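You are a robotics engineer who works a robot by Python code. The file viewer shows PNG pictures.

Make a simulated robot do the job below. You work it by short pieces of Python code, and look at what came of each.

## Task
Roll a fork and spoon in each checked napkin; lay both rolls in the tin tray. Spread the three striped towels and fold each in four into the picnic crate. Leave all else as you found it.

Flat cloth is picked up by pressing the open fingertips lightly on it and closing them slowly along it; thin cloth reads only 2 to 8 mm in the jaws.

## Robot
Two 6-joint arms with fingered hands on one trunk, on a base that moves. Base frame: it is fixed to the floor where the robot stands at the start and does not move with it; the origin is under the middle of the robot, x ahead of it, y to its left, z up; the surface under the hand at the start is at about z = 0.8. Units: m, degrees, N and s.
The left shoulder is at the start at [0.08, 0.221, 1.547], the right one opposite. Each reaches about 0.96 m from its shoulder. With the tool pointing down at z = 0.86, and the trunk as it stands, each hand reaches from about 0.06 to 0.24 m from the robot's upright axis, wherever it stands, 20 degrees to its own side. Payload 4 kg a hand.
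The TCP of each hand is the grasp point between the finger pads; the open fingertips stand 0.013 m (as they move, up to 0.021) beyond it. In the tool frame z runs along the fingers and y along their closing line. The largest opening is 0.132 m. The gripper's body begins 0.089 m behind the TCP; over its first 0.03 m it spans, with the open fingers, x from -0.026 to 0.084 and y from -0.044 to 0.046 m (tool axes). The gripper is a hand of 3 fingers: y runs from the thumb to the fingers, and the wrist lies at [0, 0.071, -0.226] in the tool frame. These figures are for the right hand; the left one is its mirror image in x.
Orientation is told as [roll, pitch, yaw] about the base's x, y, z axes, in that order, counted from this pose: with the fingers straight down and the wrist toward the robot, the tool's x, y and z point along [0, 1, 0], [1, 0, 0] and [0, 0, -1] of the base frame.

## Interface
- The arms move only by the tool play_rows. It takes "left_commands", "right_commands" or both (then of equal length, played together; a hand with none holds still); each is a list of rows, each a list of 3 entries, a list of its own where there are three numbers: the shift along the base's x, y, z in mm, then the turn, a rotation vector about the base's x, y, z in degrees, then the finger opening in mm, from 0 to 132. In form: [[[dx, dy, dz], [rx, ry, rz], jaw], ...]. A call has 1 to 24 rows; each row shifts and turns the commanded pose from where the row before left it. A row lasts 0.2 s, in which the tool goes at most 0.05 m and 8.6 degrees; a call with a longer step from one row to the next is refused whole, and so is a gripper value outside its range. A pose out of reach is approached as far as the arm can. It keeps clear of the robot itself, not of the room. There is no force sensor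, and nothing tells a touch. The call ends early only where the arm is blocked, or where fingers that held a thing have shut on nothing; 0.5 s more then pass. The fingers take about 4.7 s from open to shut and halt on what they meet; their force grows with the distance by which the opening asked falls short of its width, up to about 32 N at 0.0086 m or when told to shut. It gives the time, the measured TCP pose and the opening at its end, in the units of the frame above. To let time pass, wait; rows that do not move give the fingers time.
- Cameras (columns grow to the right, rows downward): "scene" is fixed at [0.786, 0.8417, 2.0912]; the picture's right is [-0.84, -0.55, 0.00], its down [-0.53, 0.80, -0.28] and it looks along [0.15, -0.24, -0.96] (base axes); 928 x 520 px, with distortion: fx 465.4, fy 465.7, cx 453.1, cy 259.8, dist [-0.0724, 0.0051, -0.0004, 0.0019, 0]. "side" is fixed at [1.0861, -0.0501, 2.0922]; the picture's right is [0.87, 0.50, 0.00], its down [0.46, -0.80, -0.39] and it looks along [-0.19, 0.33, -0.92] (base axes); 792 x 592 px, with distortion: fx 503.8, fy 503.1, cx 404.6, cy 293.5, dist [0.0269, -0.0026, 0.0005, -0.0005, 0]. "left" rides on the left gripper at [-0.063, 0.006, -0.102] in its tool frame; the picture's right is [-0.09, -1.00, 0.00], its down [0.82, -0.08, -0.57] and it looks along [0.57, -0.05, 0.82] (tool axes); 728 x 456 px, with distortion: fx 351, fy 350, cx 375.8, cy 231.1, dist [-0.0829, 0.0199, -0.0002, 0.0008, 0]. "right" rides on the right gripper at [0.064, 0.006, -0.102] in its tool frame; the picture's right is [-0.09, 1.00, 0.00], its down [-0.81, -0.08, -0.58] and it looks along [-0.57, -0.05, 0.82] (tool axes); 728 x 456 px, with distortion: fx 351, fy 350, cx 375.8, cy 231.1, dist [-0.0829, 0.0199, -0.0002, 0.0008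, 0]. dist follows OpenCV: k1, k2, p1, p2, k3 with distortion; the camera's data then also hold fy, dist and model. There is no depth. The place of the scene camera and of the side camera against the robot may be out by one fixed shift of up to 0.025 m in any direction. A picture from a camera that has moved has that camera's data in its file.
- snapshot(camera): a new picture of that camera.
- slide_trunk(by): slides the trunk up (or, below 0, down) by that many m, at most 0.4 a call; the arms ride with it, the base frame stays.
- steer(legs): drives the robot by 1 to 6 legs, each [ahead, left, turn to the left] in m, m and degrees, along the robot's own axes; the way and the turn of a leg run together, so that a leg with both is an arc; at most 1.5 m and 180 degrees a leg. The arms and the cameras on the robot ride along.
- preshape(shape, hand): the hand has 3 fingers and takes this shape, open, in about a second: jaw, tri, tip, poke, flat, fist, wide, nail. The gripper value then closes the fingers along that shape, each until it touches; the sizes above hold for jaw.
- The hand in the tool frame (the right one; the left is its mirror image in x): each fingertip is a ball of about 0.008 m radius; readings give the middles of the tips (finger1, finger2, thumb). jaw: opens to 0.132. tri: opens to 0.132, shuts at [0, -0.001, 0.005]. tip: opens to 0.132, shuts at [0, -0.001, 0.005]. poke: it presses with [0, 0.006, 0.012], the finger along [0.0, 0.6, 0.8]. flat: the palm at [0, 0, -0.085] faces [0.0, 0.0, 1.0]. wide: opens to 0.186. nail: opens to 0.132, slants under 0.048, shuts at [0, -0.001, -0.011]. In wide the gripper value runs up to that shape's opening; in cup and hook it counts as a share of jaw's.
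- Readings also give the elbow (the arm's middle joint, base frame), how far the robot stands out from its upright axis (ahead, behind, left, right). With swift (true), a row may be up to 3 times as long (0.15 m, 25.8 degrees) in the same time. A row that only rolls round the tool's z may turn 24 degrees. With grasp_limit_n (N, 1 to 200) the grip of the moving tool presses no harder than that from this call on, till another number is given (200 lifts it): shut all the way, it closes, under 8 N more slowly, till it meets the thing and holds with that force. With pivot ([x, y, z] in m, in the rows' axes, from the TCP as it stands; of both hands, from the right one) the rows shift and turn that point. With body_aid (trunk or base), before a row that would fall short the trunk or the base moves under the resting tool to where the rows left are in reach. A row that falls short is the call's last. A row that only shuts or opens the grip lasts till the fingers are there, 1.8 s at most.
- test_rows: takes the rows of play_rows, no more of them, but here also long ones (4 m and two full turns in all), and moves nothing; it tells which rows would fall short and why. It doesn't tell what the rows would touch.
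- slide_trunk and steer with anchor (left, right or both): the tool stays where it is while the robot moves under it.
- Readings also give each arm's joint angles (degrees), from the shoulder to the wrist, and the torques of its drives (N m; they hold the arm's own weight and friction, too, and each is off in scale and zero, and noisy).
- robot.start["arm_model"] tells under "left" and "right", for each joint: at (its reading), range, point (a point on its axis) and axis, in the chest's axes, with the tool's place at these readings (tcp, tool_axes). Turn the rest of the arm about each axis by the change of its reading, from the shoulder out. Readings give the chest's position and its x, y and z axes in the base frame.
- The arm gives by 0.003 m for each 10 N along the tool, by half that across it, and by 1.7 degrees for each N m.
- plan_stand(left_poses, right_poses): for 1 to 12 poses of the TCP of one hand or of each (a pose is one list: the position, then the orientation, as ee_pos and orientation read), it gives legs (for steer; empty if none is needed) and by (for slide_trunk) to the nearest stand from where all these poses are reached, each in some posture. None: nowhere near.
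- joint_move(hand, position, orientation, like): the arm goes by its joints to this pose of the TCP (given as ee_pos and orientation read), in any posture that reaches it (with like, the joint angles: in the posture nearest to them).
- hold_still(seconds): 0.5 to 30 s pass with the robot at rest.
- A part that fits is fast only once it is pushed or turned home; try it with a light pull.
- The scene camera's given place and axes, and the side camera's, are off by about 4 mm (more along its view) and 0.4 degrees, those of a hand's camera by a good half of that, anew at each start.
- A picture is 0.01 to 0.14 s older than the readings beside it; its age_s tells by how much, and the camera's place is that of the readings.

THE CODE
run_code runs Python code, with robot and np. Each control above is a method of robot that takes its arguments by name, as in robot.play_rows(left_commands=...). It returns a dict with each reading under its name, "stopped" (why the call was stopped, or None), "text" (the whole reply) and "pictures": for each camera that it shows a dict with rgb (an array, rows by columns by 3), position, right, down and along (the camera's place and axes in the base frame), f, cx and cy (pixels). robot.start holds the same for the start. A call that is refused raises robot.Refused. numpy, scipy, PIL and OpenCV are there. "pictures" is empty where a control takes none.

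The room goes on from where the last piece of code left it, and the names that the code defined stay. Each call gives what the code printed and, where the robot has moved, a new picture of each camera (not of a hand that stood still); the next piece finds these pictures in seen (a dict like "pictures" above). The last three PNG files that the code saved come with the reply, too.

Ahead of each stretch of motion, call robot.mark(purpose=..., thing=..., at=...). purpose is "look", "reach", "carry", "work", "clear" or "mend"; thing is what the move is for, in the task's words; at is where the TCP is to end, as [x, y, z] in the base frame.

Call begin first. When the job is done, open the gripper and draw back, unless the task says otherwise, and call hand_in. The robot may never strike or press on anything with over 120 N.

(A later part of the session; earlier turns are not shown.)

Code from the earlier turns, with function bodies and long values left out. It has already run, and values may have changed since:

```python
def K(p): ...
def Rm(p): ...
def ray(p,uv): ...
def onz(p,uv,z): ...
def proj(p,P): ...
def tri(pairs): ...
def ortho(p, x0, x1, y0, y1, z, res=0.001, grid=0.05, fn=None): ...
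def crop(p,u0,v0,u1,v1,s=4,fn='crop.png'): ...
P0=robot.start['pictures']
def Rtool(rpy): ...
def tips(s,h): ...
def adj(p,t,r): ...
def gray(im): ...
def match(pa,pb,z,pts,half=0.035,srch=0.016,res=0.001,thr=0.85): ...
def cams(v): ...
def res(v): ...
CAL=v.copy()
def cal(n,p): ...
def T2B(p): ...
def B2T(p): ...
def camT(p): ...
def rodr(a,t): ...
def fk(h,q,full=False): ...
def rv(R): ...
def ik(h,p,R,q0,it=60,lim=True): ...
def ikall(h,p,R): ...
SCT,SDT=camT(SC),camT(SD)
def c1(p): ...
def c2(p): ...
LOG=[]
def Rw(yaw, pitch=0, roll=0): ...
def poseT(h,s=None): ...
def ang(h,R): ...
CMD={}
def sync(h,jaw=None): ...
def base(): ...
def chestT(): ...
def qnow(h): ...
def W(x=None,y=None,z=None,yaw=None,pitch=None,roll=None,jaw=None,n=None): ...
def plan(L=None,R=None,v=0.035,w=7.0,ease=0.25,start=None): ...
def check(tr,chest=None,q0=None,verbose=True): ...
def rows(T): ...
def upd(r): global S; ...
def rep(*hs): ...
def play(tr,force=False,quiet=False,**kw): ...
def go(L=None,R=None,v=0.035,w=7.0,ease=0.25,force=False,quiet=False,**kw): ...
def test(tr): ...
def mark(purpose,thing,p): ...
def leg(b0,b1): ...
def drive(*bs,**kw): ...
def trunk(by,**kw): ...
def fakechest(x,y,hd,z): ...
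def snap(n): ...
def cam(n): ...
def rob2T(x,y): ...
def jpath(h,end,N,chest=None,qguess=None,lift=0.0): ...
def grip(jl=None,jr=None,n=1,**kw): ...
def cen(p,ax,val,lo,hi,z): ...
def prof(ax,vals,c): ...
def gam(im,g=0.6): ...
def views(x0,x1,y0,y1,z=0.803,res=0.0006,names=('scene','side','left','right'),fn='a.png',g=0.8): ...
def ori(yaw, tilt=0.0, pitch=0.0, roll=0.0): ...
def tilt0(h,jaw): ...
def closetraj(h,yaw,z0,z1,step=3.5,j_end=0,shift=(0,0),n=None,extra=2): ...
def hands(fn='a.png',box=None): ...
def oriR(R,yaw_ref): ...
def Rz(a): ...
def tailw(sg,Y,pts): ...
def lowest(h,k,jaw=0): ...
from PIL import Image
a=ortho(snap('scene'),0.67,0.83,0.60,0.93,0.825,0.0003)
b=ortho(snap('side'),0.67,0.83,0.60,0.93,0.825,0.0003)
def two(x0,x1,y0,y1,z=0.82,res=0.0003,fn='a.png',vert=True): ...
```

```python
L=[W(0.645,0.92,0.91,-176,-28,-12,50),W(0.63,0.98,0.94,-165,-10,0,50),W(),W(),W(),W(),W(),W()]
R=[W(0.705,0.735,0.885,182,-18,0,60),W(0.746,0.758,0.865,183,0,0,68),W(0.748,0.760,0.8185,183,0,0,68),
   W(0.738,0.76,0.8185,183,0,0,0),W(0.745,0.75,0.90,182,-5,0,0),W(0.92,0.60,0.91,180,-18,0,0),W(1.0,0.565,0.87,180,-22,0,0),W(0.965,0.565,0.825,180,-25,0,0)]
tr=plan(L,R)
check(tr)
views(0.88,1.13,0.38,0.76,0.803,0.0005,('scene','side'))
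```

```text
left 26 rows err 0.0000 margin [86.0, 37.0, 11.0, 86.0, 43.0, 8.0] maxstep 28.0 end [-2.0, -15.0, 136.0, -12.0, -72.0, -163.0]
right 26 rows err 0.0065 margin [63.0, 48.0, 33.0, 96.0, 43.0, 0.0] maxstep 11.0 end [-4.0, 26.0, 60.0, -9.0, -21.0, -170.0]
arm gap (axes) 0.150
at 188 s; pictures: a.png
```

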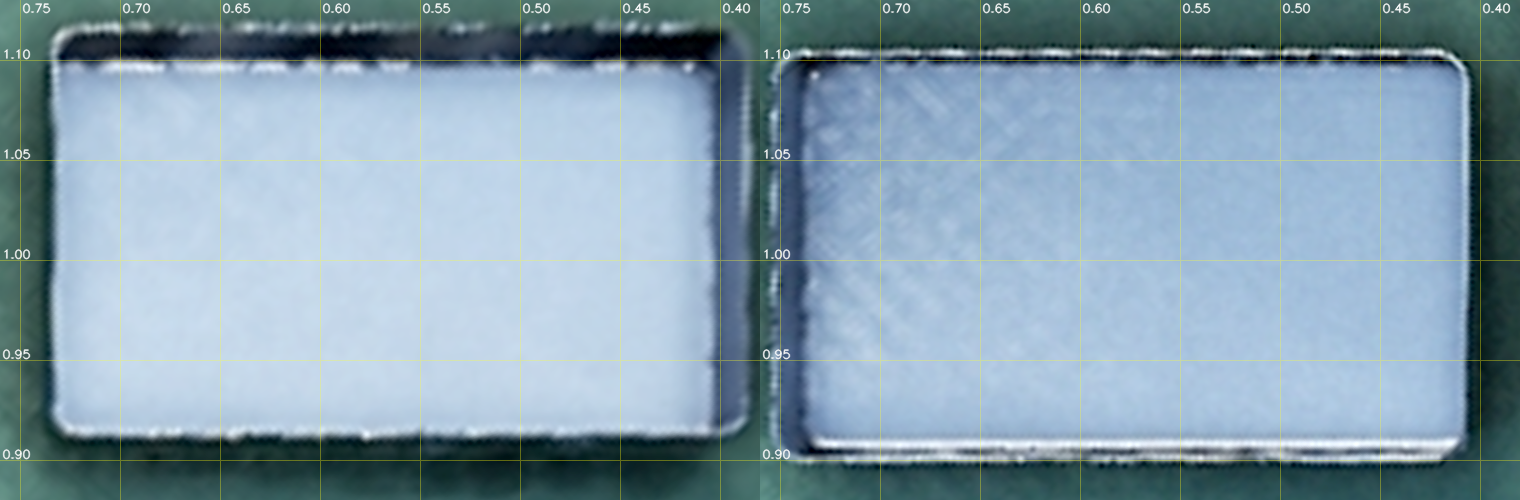

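```python
for yaw,pit in ((176,-22),(174,-22),(176,-15),(177,-30)):
    L=[W(0.645,0.91,0.91,-176,-30,-12,50),W(0.63,0.945,0.94,-168,-18,0,50),W(),W(),W(),W(),W(),W()]
    R=[W(0.705,0.735,0.885,182,-18,0,60),W(0.746,0.758,0.865,183,0,0,68),W(0.748,0.760,0.8185,183,0,0,68),
       W(0.738,0.76,0.8185,183,0,0,0),W(0.745,0.75,0.90,182,-5,0,0),W(0.92,0.61,0.91,yaw,pit+5,0,0),W(1.0,0.572,0.87,yaw,pit,0,0),W(0.965,0.572,0.825,yaw,pit,0,0)]
    tr=plan(L,R); print(yaw,pit); check(tr)
```

```text
176 -22
left 26 rows err 0.0000 margin [86.0, 37.0, 10.0, 86.0, 53.0, 16.0] maxstep 25.0 end [-10.0, -21.0, 137.0, -19.0, -62.0, -155.0]
right 26 rows err 0.0001 margin [63.0, 48.0, 33.0, 96.0, 43.0, 8.0] maxstep 10.0 end [-5.0, 28.0, 58.0, -16.0, -25.0, -160.0]
arm gap (axes) 0.150
174 -22
left 26 rows err 0.0000 margin [86.0, 37.0, 10.0, 86.0, 53.0, 16.0] maxstep 25.0 end [-10.0, -21.0, 137.0, -19.0, -62.0, -155.0]
right 26 rows err 0.0001 margin [63.0, 48.0, 33.0, 96.0, 43.0, 11.0] maxstep 10.0 end [-5.0, 28.0, 58.0, -19.0, -26.0, -156.0]
arm gap (axes) 0.150
176 -15
left 26 rows err 0.0000 margin [86.0, 37.0, 10.0, 86.0, 53.0, 16.0] maxstep 25.0 end [-10.0, -21.0, 137.0, -19.0, -62.0, -155.0]
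right 26 rows err 0.0001 margin [63.0, 48.0, 33.0, 96.0, 43.0, 6.0] maxstep 10.0 end [-5.0, 32.0, 54.0, -12.0, -32.0, -164.0]
arm gap (axes) 0.150
177 -30
left 26 rows err 0.0000 margin [86.0, 37.0, 10.0, 86.0, 53.0, 16.0] maxstep 25.0 end [-10.0, -21.0, 137.0, -19.0, -62.0, -155.0]
right 26 rows err 0.0001 margin [63.0, 48.0, 33.0, 96.0, 43.0, 10.0] maxstep 10.0 end [-5.0, 24.0, 61.0, -24.0, -16.0, -153.0]
arm gap (axes) 0.150
at 188 s; pictures: none, as the robot has not moved
```

```python
mark('reach','checked napkin roll',(0.748,0.760,0.8185))
L=[W(0.655,0.90,0.90,-176,-32,-13,50,n=3),W(0.645,0.935,0.93,-170,-22,-3,50,n=3),W(0.645,0.94,0.932,-169,-20,0,50,n=3)]
R=[W(0.705,0.735,0.885,181,-19,0,62,n=3),W(0.745,0.758,0.866,182,-1,0,68,n=3),W(0.748,0.760,0.838,182,0,0,68,n=3)]
go(L,R)
hands('h.png')
rep()
```

```text
left 11 rows err 0.0001 margin [86.0, 38.0, 13.0, 86.0, 57.0, 17.0] maxstep 27.0 end [-11.0, -20.0, 134.0, -20.0, -58.0, -155.0]
right 11 rows err 0.0001 margin [63.0, 48.0, 33.0, 96.0, 44.0, 20.0] maxstep 13.0 end [-29.0, 14.0, 89.0, -18.0, -67.0, -151.0]
arm gap (axes) 0.150
left T [0.6441, 0.9395, 0.9302] [-169.1, -19.8, -0.1] err mm [-0.9, -0.5, -1.8] grip 0.0491 tips [[-0.012, 0.0332, 0.0049], [0.0126, 0.0325, 0.0053], [0.0, -0.0331, 0.0042]] q [-12.0, -21.0, 135.0, -20.0, -58.0, -154.0] tau [0.95, 2.6, 0.23, 6.23, -0.14, 0.94, 0.19]
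right T [0.7477, 0.7586, 0.8378] [182.0, 0.0, 0.2] err mm [-0.3, -1.4, -0.2] grip 0.0671 tips [[0.012, 0.0409, 0.0044], [-0.0118, 0.0421, 0.0049], [0.0001, -0.0419, 0.0037]] q [-29.0, 13.0, 91.0, -18.0, -68.0, -151.0] tau [-0.67, 5.19, 1.22, 8.84, -0.2, 0.6, -0.31]
base [0.1983, 0.7528, -0.4] chest z 1.3799 t 190.5
at 191 s; pictures: scene, right, left, side, h.png
```

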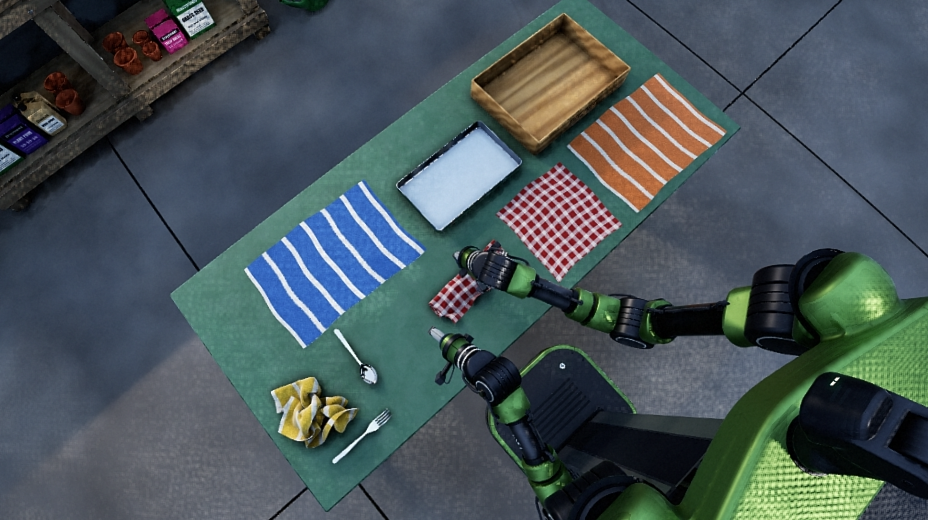

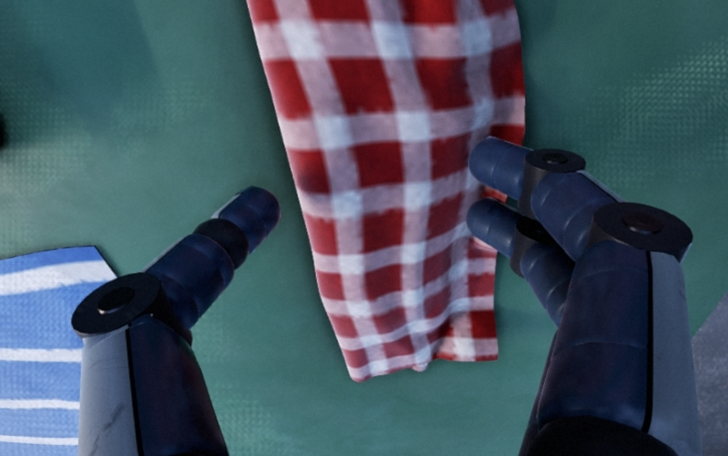

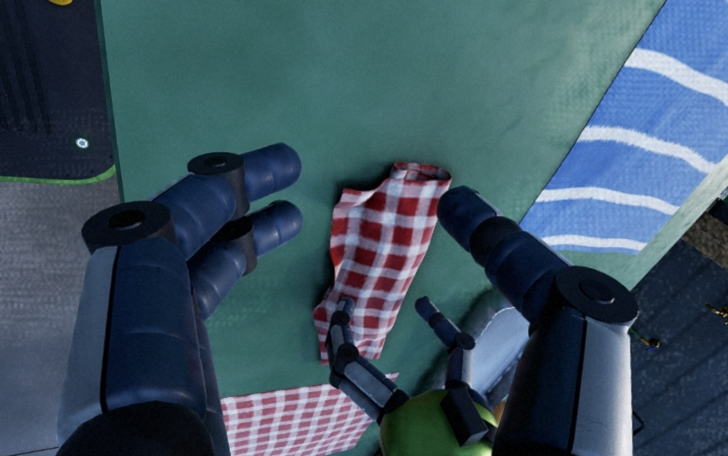

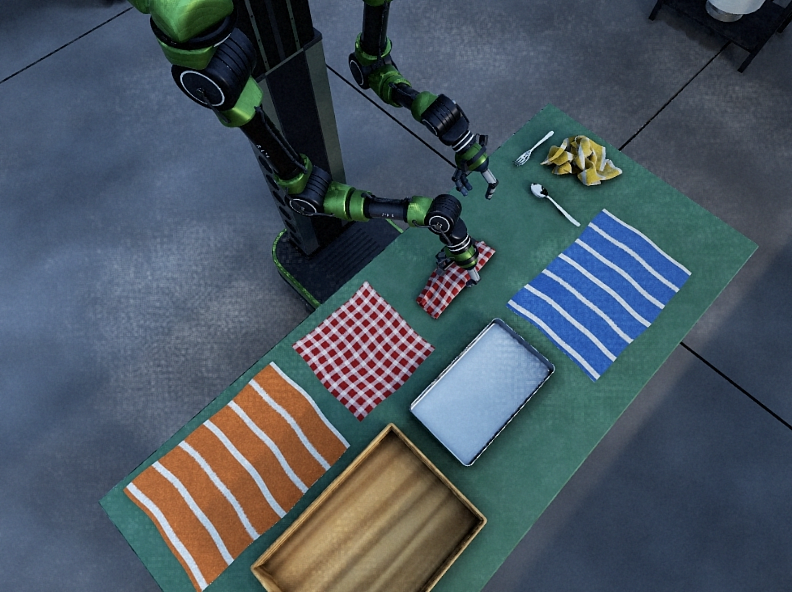

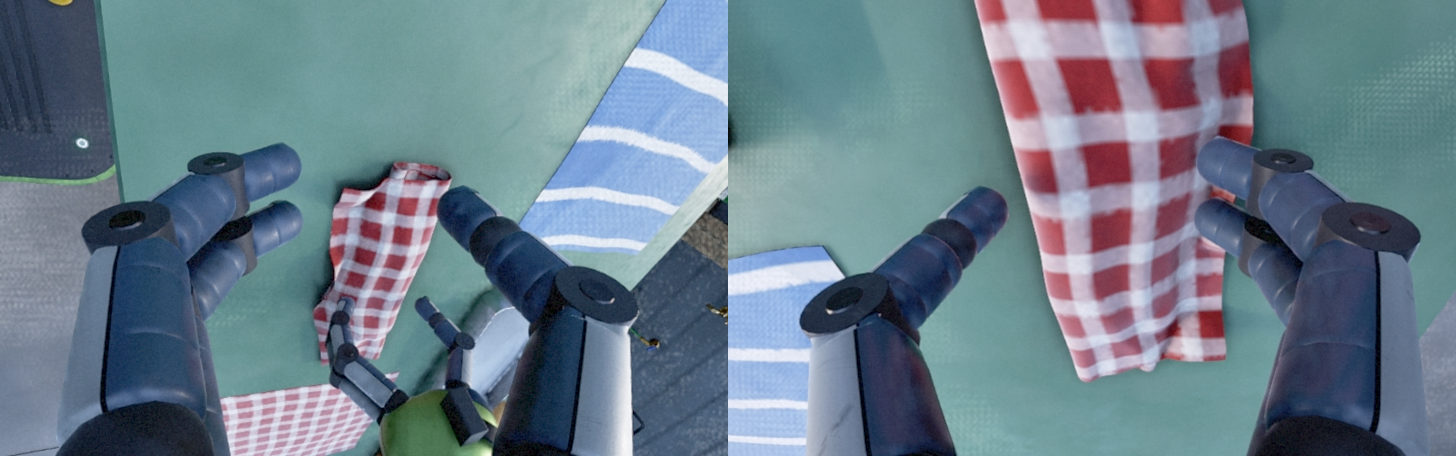

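```python
go(R=[W(0.747,0.760,0.8195,182,0,0,68,n=3)],quiet=True)
rep()
hands('b.png')
R=[W(0.746,0.760,0.8192,182,0,0,58,n=2),W(0.743,0.760,0.819,182,0,0,44,n=3),W(0.740,0.760,0.8188,182,0,0,28,n=3),W(0.738,0.760,0.8186,182,0,0,12,n=3),W(0.738,0.760,0.8186,182,0,0,0,n=2),W(jaw=0,n=1)]
go(R=R,ease=0,grasp_limit_n=8,quiet=True)
rep()
hands('h.png')
```

```text
left T [0.6443, 0.9395, 0.9301] [-169.1, -19.8, -0.1] err mm [-0.7, -0.5, -1.9] grip 0.0491 tips [[-0.012, 0.0332, 0.0049], [0.0126, 0.0325, 0.0053], [0.0, -0.0331, 0.0042]] q [-12.0, -21.0, 135.0, -20.0, -58.0, -154.0] tau [1.35, 1.82, 0.04, 6.8, 0.02, 0.87, 0.06]
right T [0.7472, 0.7592, 0.8195] [182.0, 0.0, 0.2] err mm [0.2, -0.8, 0.0] grip 0.0671 tips [[0.012, 0.0409, 0.0044], [-0.0118, 0.0421, 0.0049], [0.0001, -0.0419, 0.0037]] q [-29.0, 12.0, 88.0, -19.0, -65.0, -150.0] tau [0.23, 4.2, 0.55, 9.35, -0.09, 0.59, -0.24]
base [0.1983, 0.7528, -0.4] chest z 1.3799 t 191.7
left T [0.6443, 0.9395, 0.9301] [-169.1, -19.8, -0.1] err mm [-0.7, -0.5, -1.9] grip 0.0491 tips [[-0.012, 0.0332, 0.0049], [0.0126, 0.0325, 0.0053], [0.0, -0.0331, 0.0042]] q [-12.0, -21.0, 135.0, -20.0, -58.0, -154.0] tau [1.63, 2.25, 0.75, 7.1, 0.04, 0.81, 0.1]
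right T [0.7383, 0.7591, 0.8184] [182.0, 0.0, 0.2] err mm [0.3, -0.9, -0.2] grip 0.0187 tips [[0.0126, 0.0148, 0.0034], [-0.0113, 0.0126, 0.0036], [-0.0004, -0.0119, 0.0019]] q [-30.0, 11.0, 90.0, -19.0, -65.0, -150.0] tau [-1.12, 4.69, 2.21, 9.24, -0.06, 0.34, -0.4]
base [0.1983, 0.7528, -0.4] chest z 1.3799 t 195.5
at 197 s; pictures: scene, right, side, b.png, h.png
```

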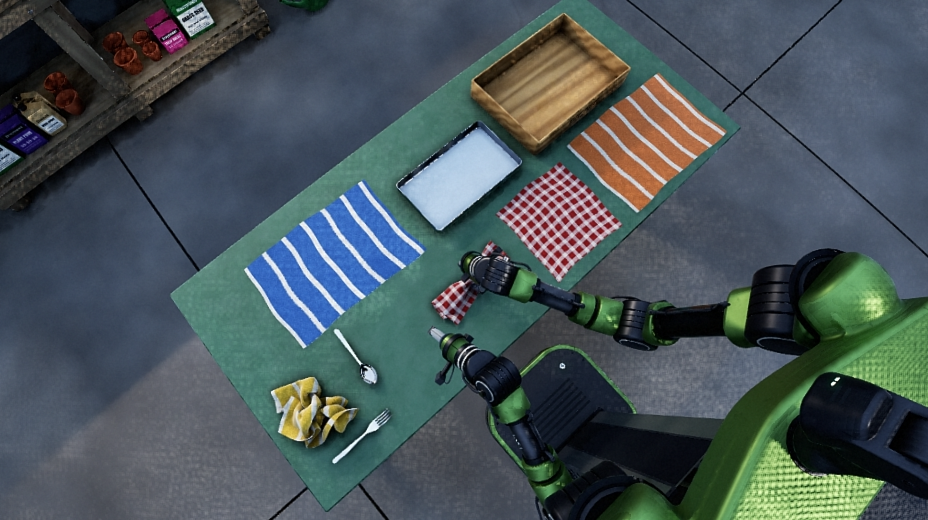

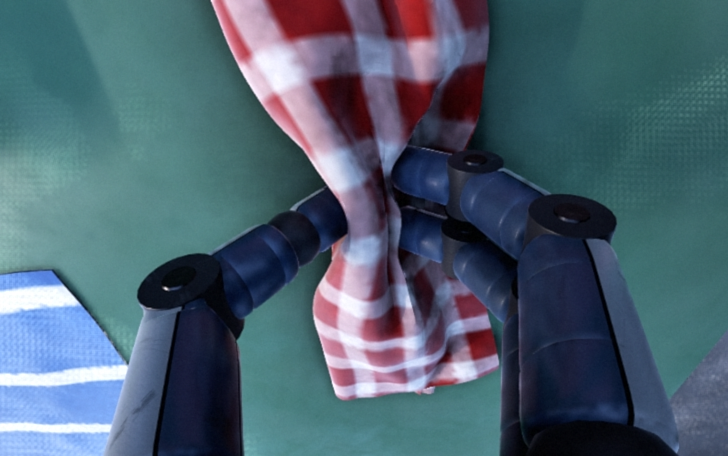

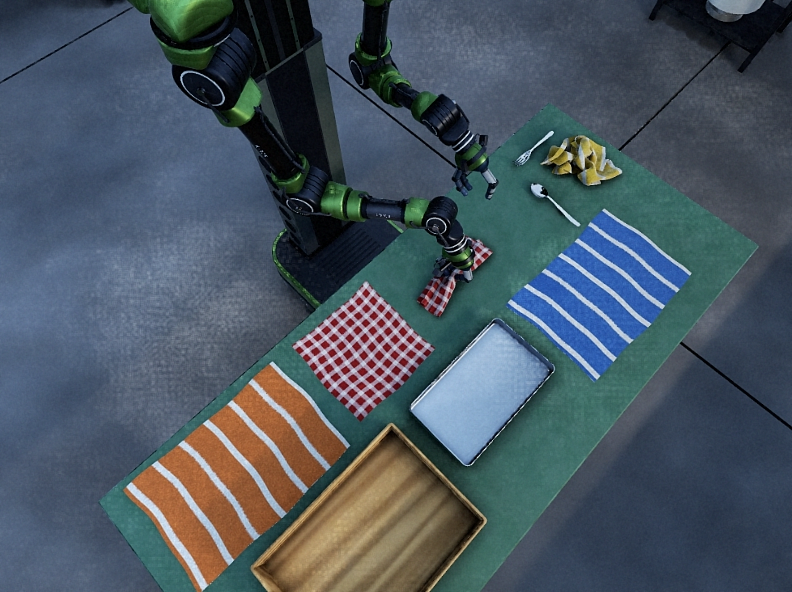

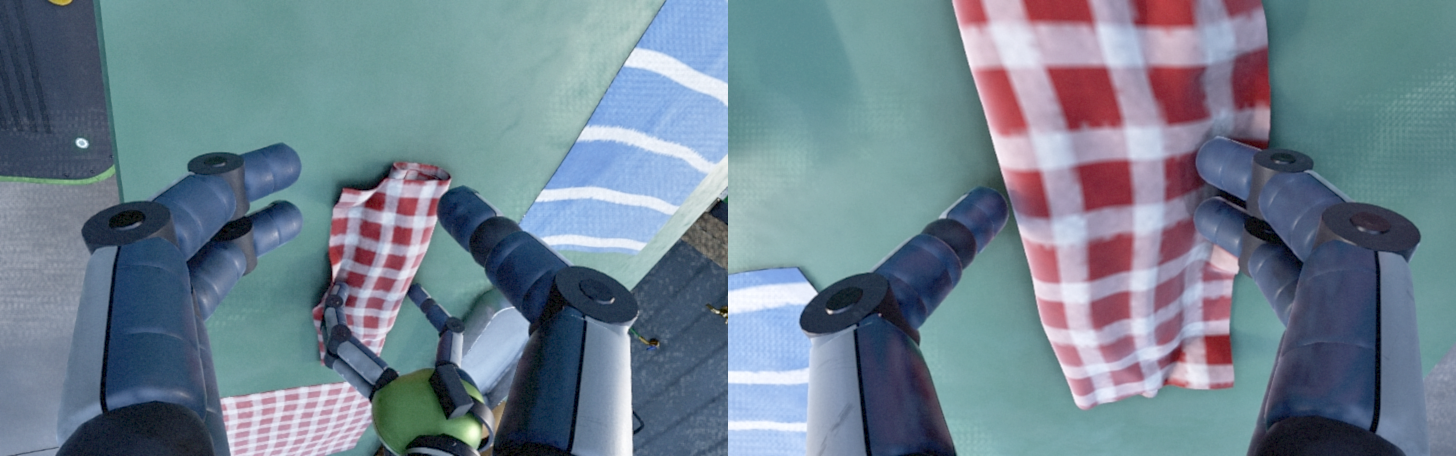

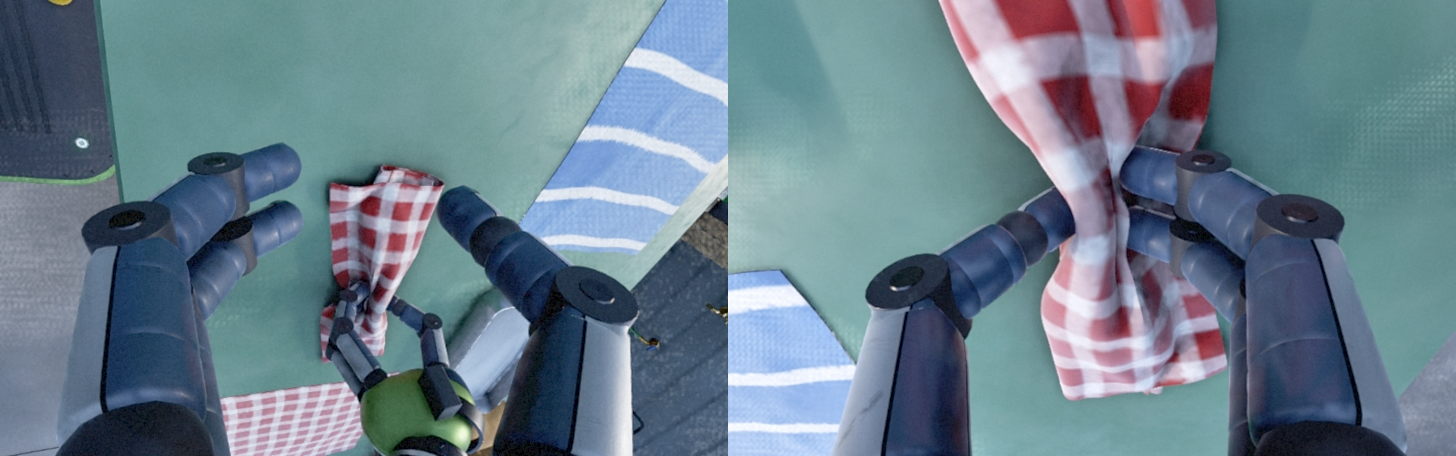

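```python
mark('carry','checked napkin roll',(0.965,0.572,0.825))
go(R=[W(0.738,0.760,0.835,182,0,0,0,n=3),W(0.742,0.757,0.875,181,-3,0,0,n=3)],quiet=True)
rep()
hands('h.png')
two(0.66,0.84,0.60,0.93,0.86,0.0004,vert=False)
```

```text
left T [0.6443, 0.9395, 0.9301] [-169.1, -19.8, -0.1] err mm [-0.7, -0.5, -1.9] grip 0.0491 tips [[-0.012, 0.0332, 0.0049], [0.0126, 0.0325, 0.0053], [0.0, -0.0331, 0.0042]] q [-12.0, -21.0, 135.0, -20.0, -58.0, -154.0] tau [0.87, 2.2, -0.42, 6.19, -0.18, 0.85, 0.2]
right T [0.742, 0.7563, 0.8743] [180.9, -3.0, 0.1] err mm [0.0, -0.7, -0.7] grip 0.009 tips [[0.0123, 0.009, 0.0031], [-0.0123, 0.0089, 0.003], [0.0007, -0.0071, 0.0008]] q [-30.0, 11.0, 98.0, -20.0, -71.0, -151.0] tau [-1.05, 4.77, 1.36, 9.7, -0.19, 0.45, -0.41]
base [0.1983, 0.7528, -0.4] chest z 1.3799 t 199.7
at 200 s; pictures: scene, right, side, h.png, a.png
```

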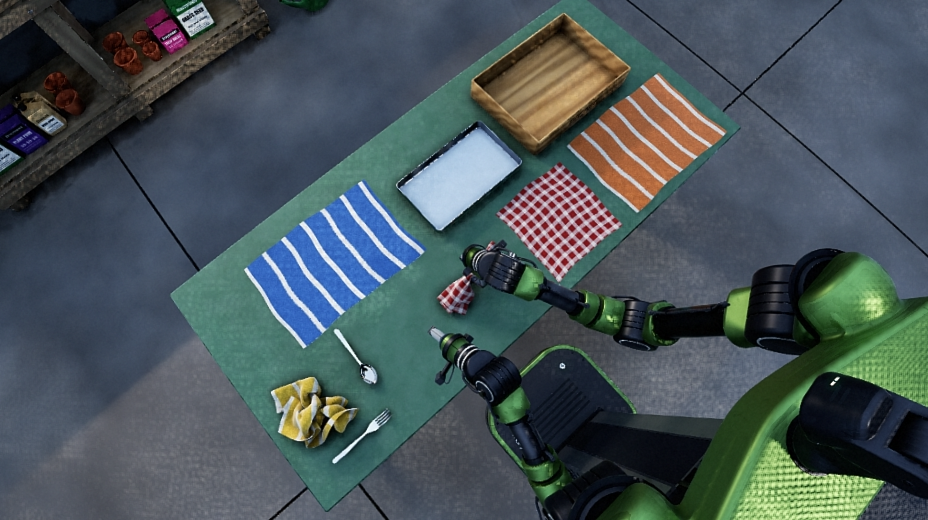

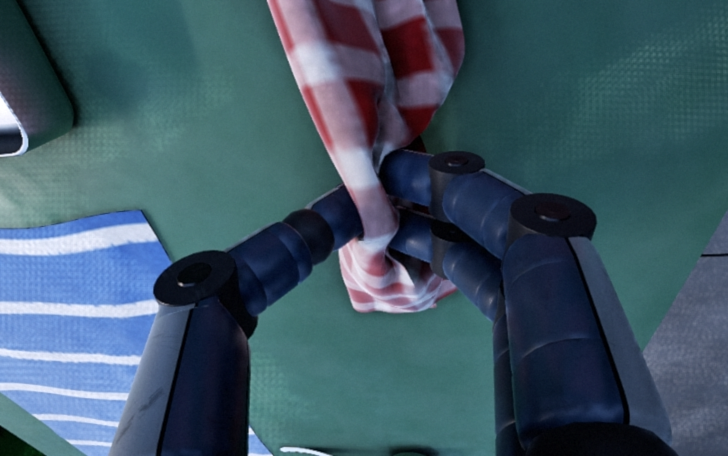

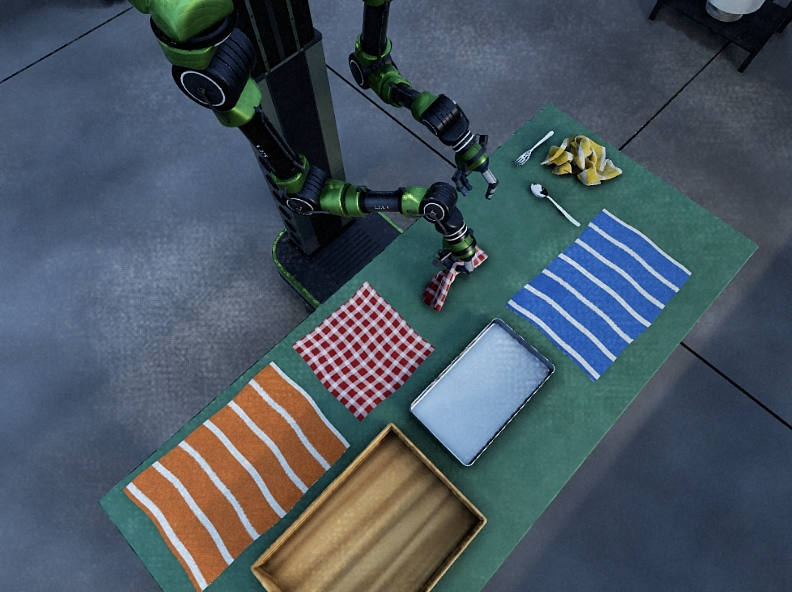

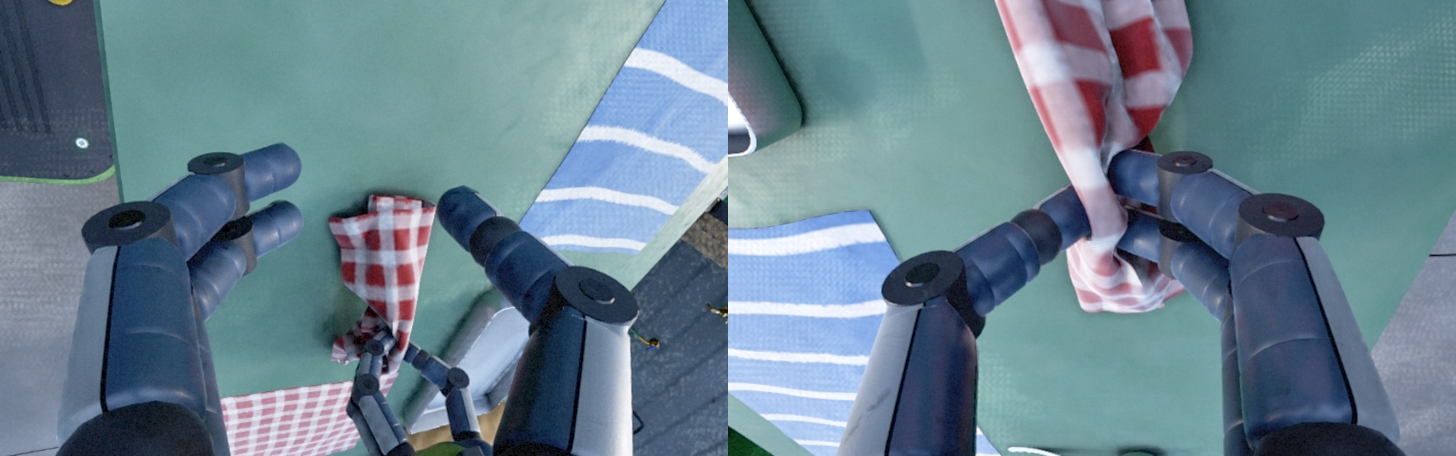

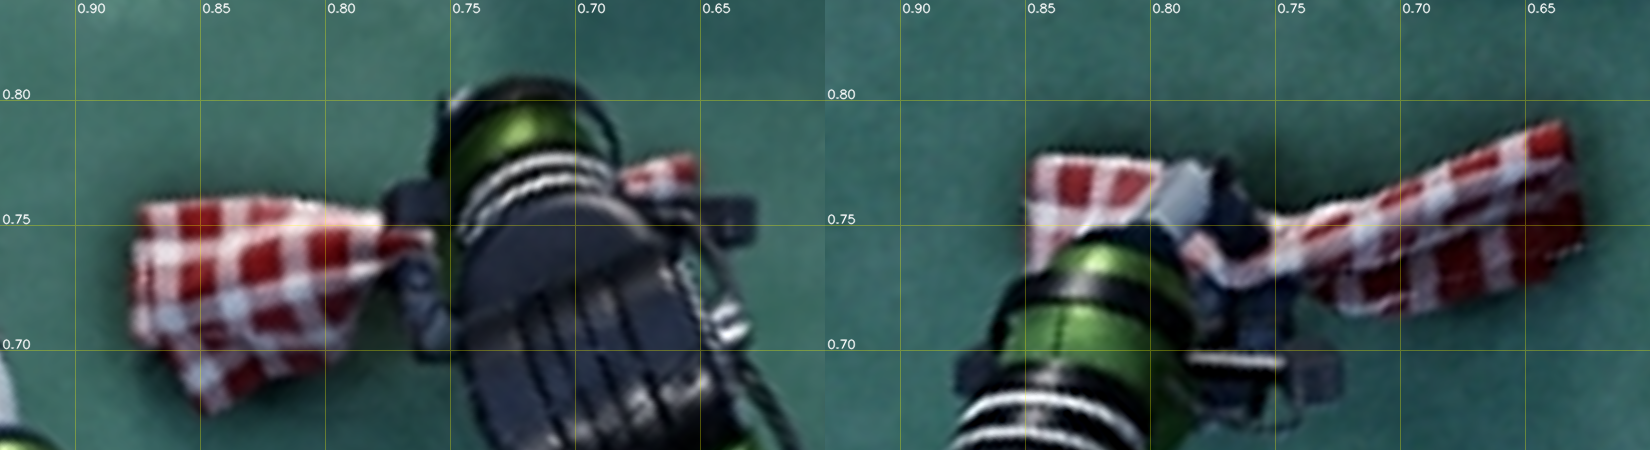

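```python
S,D,Lc,Rc=snap('scene'),snap('side'),snap('left'),snap('right')
def tri2(a,b,z):
    ua=proj(S,np.array([a[0],a[1],z])); ub=proj(D,np.array([b[0],b[1],z]))
    return tri([(S,np.ravel(ua)),(D,np.ravel(ub))])
print(tri2((0.759,0.876),(0.778,0.847),0.86))
print(tri2((0.779,0.652),(0.792,0.636),0.86))
def zoom(p,box,s=4,g=0.8):
    im=Image.fromarray(p['rgb'][box[1]:box[3],box[0]:box[2]]).resize(((box[2]-box[0])*s,(box[3]-box[1])*s),Image.BICUBIC)
    return (255*(np.asarray(im)/255.)**g).astype('uint8')
a=zoom(Lc,(300,170,480,400),4); b=zoom(D,(400,225,515,340),8); 
Image.fromarray(np.hstack([a,b])).save('a.png')
```

```text
(array([0.76750554, 0.87038293, 0.81290445]), [0.0001442538763080185, 0.00014425387630812386])
(array([0.7852931 , 0.64428298, 0.83256351]), [0.0009890563601418182, 0.0009890563601419105])
at 200 s; pictures: a.png
```

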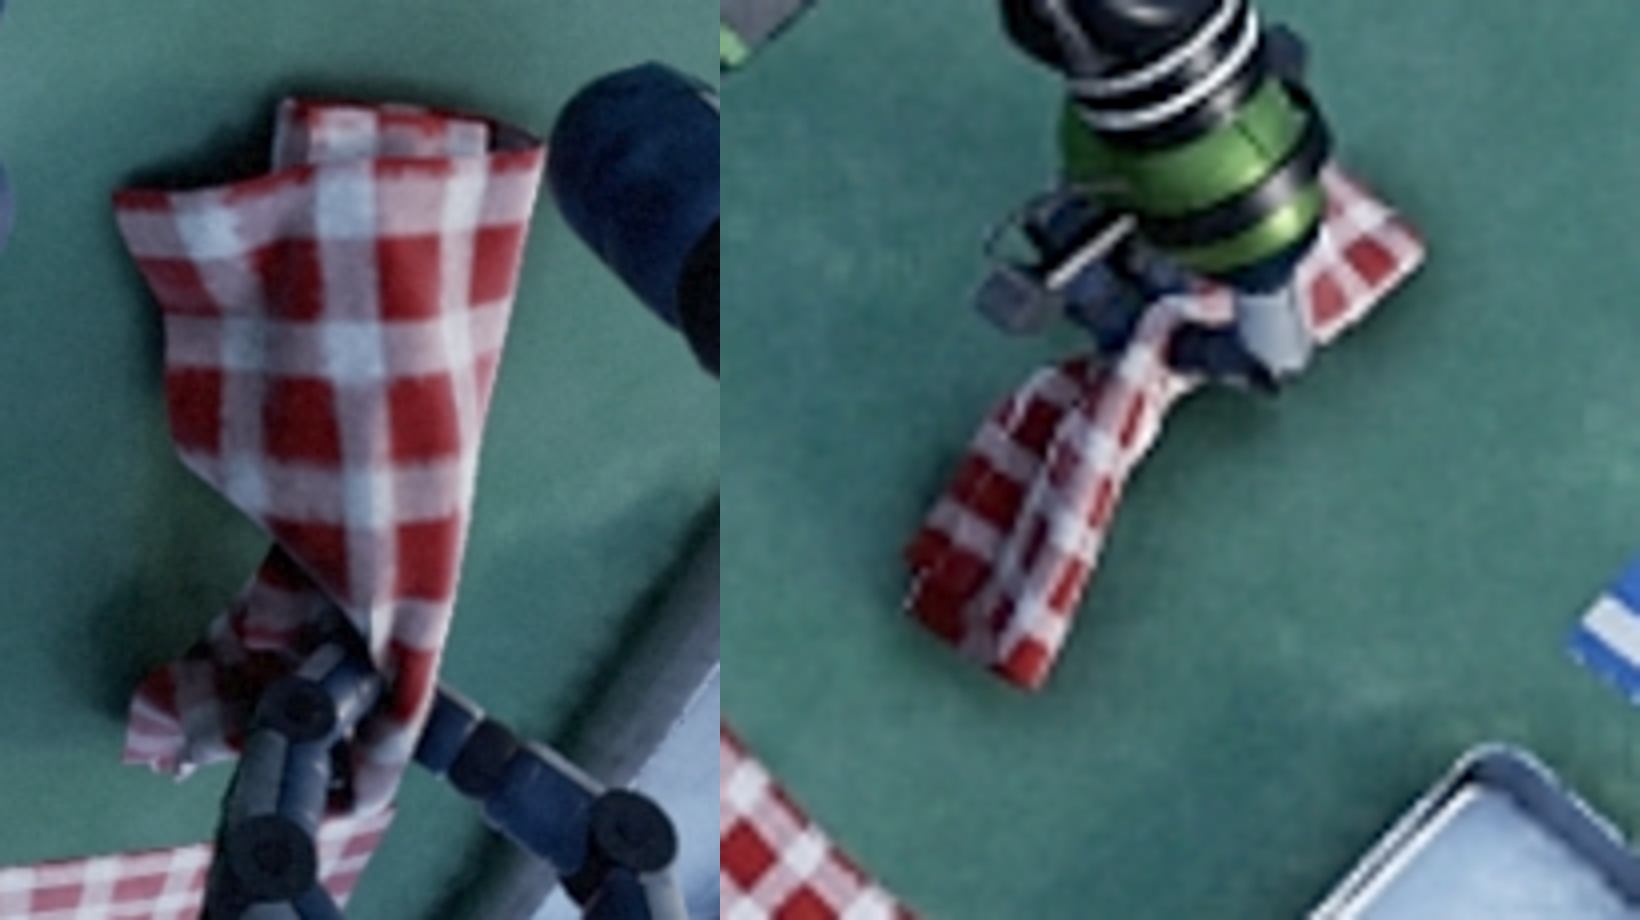

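```python
go(R=[W(0.744,0.755,0.885,181,-3,0,0,n=3),W(0.765,0.742,0.925,180,-5,0,0,n=5)],quiet=True,grasp_limit_n=14)
rep()
S,D,Lc,Rc=snap('scene'),snap('side'),snap('left'),snap('right')
a=zoom(Lc,(300,180,530,410),4); b=zoom(D,(400,230,515,345),8); 
Image.fromarray(np.hstack([a,b])).save('h.png')
two(0.68,0.86,0.58,0.91,0.87,0.0004,vert=False)
```

```text
Traceback (most recent call last):
  File "code9", line 95, in go
    def go(L=None,R=None,v=0.035,w=7.0,ease=0.25,force=False,quiet=False,**kw): return play(plan(L,R,v,w,ease),force,quiet,**kw)
                                                                                       ~~~~^^^^^^^^^^^^^^^^^^^^^^^^^^^^^^^^^^^^^
  File "code9", line 84, in play
    good,_=check(tr,verbose=not quiet)
           ~~~~~^^^^^^^^^^^^^^^^^^^^^^
  File "code9", line 53, in check
    cp,cR=chest or chestT();good=True;Q={}
                   ~~~~~~^^
  File "code9", line 22, in chestT
    return B2T(S['chest position']),RT.T@np.array(S['chest axes']).T
               ~^^^^^^^^^^^^^^^^^^
KeyError: 'chest position'
at 200 s; pictures: none, as the robot has not moved
```

```python
import types
names=set()
for k,f in list(globals().items()):
    if isinstance(f,types.FunctionType) and f.__globals__ is globals():
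        def allnames(c):
            s=set(c.co_names)
            for x in c.co_consts:
                if isinstance(x,types.CodeType): s|=allnames(x)
            return s
        n={x for x in allnames(f.__code__) if x in globals() and not isinstance(globals()[x],(types.FunctionType,types.ModuleType,type))}
        if n: print(k,sorted(n))
        names|=n
print(sorted(names))
r_=robot.snapshot(camera='scene'); print([k for k in r_.keys()])
```

```text
proj ['T']
Rtool ['R0']
tips ['T']
cams ['P0', 'names']
res ['known', 'pairs']
f ['CMD']
cal ['CAL', 'names']
T2B ['RT', 'T']
B2T ['RT']
fk ['MD']
ik ['MD', 'T', 'r_']
Rw ['R0']
poseT ['RT', 'S', 'T']
ang ['R0', 'T', 'YAW']
sync ['CMD', 'YAW', 'r_']
base ['S', 'TH']
chestT ['RT', 'S', 'T']
qnow ['IDX', 'S']
plan ['CMD', 'T', 'r_']
check ['MD', 'T']
rows ['T']
upd ['LOG', 'S']
rep ['CMD', 'S']
play ['CMD', 'YAW', 'robot']
test ['robot']
mark ['robot']
drive ['CMD', 'YAW', 'robot']
trunk ['CMD', 'robot']
snap ['robot']
cam ['seen']
jpath ['CMD', 'R0', 'T', 'r_']
grip ['CMD']
prof ['SCT', 'SDT']
ori ['R0', 'T']
tilt0 ['TB']
closetraj ['CMD', 'r_']
oriR ['R0', 'T']
tri2 ['D', 'S']
['CAL', 'CMD', 'D', 'IDX', 'LOG', 'MD', 'P0', 'R0', 'RT', 'S', 'SCT', 'SDT', 'T', 'TB', 'TH', 'YAW', 'known', 'names', 'pairs', 'r_', 'robot', 'seen']
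['stopped', 'text', 'taken', 'pictures']
at 200 s; pictures: none, as the robot has not moved
```

```python
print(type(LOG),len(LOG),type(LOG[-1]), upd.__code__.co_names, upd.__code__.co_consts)
x=LOG[-1]
print(x.keys() if isinstance(x,dict) else x)
```

```text
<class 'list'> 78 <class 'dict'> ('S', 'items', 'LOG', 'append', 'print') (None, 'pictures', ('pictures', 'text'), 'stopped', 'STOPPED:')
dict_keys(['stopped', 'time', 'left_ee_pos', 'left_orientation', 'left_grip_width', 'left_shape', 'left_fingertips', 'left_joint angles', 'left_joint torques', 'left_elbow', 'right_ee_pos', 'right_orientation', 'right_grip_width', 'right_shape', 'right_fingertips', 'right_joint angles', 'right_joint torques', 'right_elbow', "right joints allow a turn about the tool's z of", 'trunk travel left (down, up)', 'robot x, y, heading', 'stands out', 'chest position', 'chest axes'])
at 200 s; pictures: none, as the robot has not moved
```

```python
S=dict(LOG[-1]); rep()
def tri2(a,b,z):
    ps,pd=snap('scene'),snap('side')
    ua=proj(ps,np.array([a[0],a[1],z])); ub=proj(pd,np.array([b[0],b[1],z]))
    return tri([(ps,np.ravel(ua)),(pd,np.ravel(ub))])
go(R=[W(0.744,0.755,0.885,181,-3,0,0,n=3),W(0.765,0.742,0.925,180,-5,0,0,n=5)],quiet=True,grasp_limit_n=14)
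rep()
pd_,pl_=snap('side'),snap('left')
a=zoom(pl_,(300,180,530,410),4); b=zoom(pd_,(400,230,515,345),8); 
Image.fromarray(np.hstack([a,b])).save('h.png')
two(0.68,0.86,0.58,0.91,0.87,0.0004,vert=False)
```

```text
left T [0.6443, 0.9395, 0.9301] [-169.1, -19.8, -0.1] err mm [-0.7, -0.5, -1.9] grip 0.0491 tips [[-0.012, 0.0332, 0.0049], [0.0126, 0.0325, 0.0053], [0.0, -0.0331, 0.0042]] q [-12.0, -21.0, 135.0, -20.0, -58.0, -154.0] tau [0.87, 2.2, -0.42, 6.19, -0.18, 0.85, 0.2]
right T [0.742, 0.7563, 0.8743] [180.9, -3.0, 0.1] err mm [0.0, -0.7, -0.7] grip 0.009 tips [[0.0123, 0.009, 0.0031], [-0.0123, 0.0089, 0.003], [0.0007, -0.0071, 0.0008]] q [-30.0, 11.0, 98.0, -20.0, -71.0, -151.0] tau [-1.05, 4.77, 1.36, 9.7, -0.19, 0.45, -0.41]
base [0.1983, 0.7528, -0.4] chest z 1.3799 t 199.7
left T [0.6444, 0.9395, 0.9301] [-169.1, -19.8, -0.1] err mm [-0.6, -0.5, -1.9] grip 0.0491 tips [[-0.012, 0.0332, 0.0049], [0.0126, 0.0325, 0.0053], [0.0, -0.0331, 0.0042]] q [-12.0, -21.0, 135.0, -20.0, -58.0, -154.0] tau [1.71, 1.41, -0.3, 6.76, -0.09, 0.84, 0.15]
right T [0.7651, 0.7416, 0.9248] [180.1, -4.8, -0.1] err mm [0.1, -0.4, -0.2] grip 0.0078 tips [[0.0113, 0.0079, 0.0036], [-0.0119, 0.0084, 0.0028], [-0.0002, -0.0061, 0.0011]] q [-28.0, 14.0, 102.0, -20.0, -76.0, -155.0] tau [-0.5, 6.12, 1.83, 10.75, -0.19, 0.63, -0.35]
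base [0.1983, 0.7528, -0.4] chest z 1.3799 t 202.4
Traceback (most recent call last):
  File "code84", line 8, in <module>
    pd_,pl_=snap('side'),snap('left')
            ~~~~^^^^^^^^
  File "code9", line 117, in snap
    r=robot.snapshot(camera=n);return camT(cal(n,r['pictures'][n]))
                                           ~~~^^^^^^^^^^^^^^^^^^^^
  File "code6", line 3, in cal
    i=names.index(n)
      ^^^^^^^^^^^
AttributeError: 'set' object has no attribute 'index'
at 203 s; pictures: scene, right, side
```

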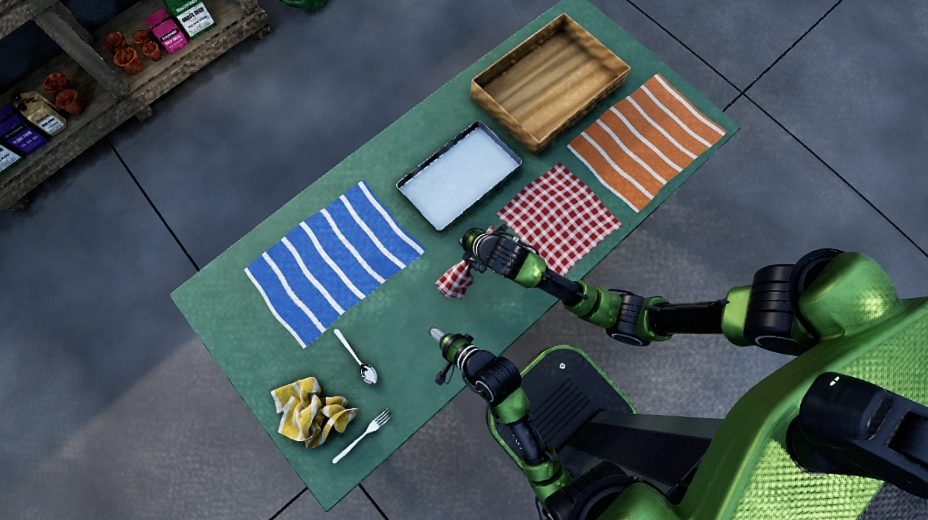

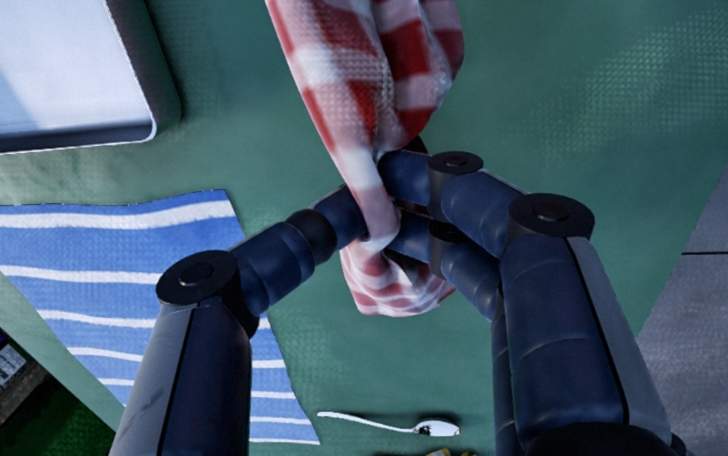

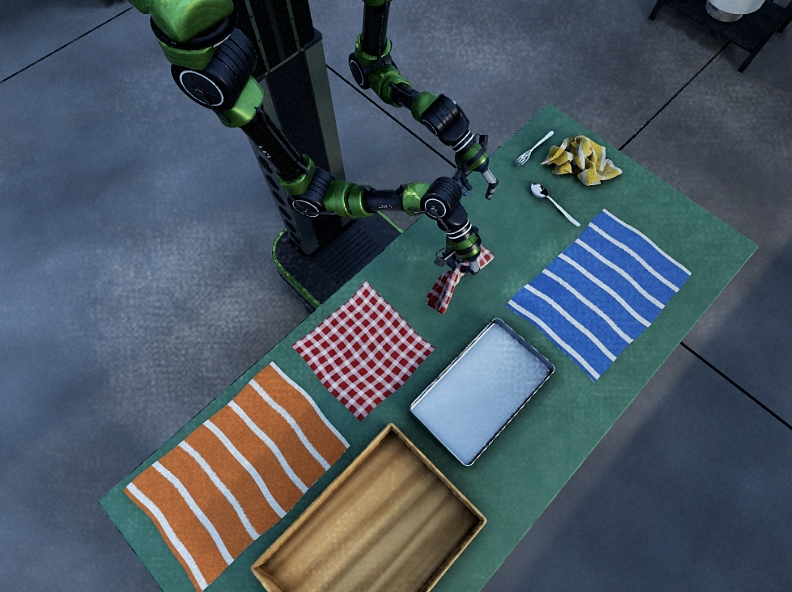

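```python
import dis
print(np.round(CAL,4), len(CAL), list(P0.keys()) if isinstance(P0,dict) else type(P0))
dis.dis(cal)
```

```text
[ 8.015e-01 -6.300e-03  6.900e-03 -7.600e-03  8.000e-04 -2.100e-03
  0.000e+00 -8.800e-03 -3.000e-04  2.000e-03 -1.100e-03  2.600e-03
 -3.000e-04  2.400e-03 -1.100e-03 -2.800e-03 -3.000e-04 -4.000e-04
 -4.000e-04 -3.000e-04  4.000e-04 -1.000e-04 -1.100e-03 -1.300e-03
  1.300e-03 -1.400e-03  1.900e-03  1.800e-03] 28 ['scene', 'right', 'left', 'side']
  2           RESUME                   0

  3           LOAD_GLOBAL              0 (names)
              LOAD_ATTR                3 (index + NULL|self)
              LOAD_FAST                0 (n)
              CALL                     1
              STORE_FAST               2 (i)

  4           LOAD_FAST                2 (i)
              LOAD_CONST               1 (2)
              COMPARE_OP              18 (bool(<))
              POP_JUMP_IF_FALSE       61 (to L1)
              LOAD_GLOBAL              5 (adj + NULL)
              LOAD_FAST                1 (p)
              LOAD_GLOBAL              6 (CAL)
              LOAD_CONST               2 (4)
              LOAD_CONST               3 (6)
              LOAD_FAST                2 (i)
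              BINARY_OP                5 (*)
              BINARY_OP                0 (+)
              LOAD_CONST               4 (7)
              LOAD_CONST               3 (6)
              LOAD_FAST                2 (i)
              BINARY_OP                5 (*)
              BINARY_OP                0 (+)
              BINARY_SLICE
              LOAD_GLOBAL              6 (CAL)
              LOAD_CONST               5 (1)
              LOAD_CONST               2 (4)
              BINARY_SLICE
              BINARY_OP                0 (+)
              LOAD_GLOBAL              6 (CAL)
              LOAD_CONST               4 (7)
              LOAD_CONST               3 (6)
              LOAD_FAST                2 (i)
              BINARY_OP                5 (*)
              BINARY_OP                0 (+)
              LOAD_CONST               6 (10)
              LOAD_CONST               3 (6)
              LOAD_FAST                2 (i)
              BINARY_OP                5 (*)
              BINARY_OP                0 (+)
              BINARY_SLICE
              CALL                     3
              RETURN_VALUE

  5   L1:     LOAD_FAST                1 (p)
              RETURN_VALUE
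at 203 s; pictures: none, as the robot has not moved
```

```python
names=['scene','side','left','right']
p_=snap('scene'); print({k:np.round(np.array(p_[k])-np.array(SCT[k]),5) for k in ('position','along')})
p_=snap('side'); print({k:np.round(np.array(p_[k])-np.array(SDT[k]),5) for k in ('position','along')})
pd_,pl_=snap('side'),snap('left')
a=zoom(pl_,(300,180,530,410),4); b=zoom(pd_,(400,230,515,345),8); 
Image.fromarray(np.hstack([a,b])).save('h.png')
two(0.68,0.86,0.58,0.91,0.87,0.0004,vert=False)
```

```text
{'position': array([0., 0., 0.]), 'along': array([0., 0., 0.])}
{'position': array([0., 0., 0.]), 'along': array([0., 0., 0.])}
at 203 s; pictures: h.png, a.png
```

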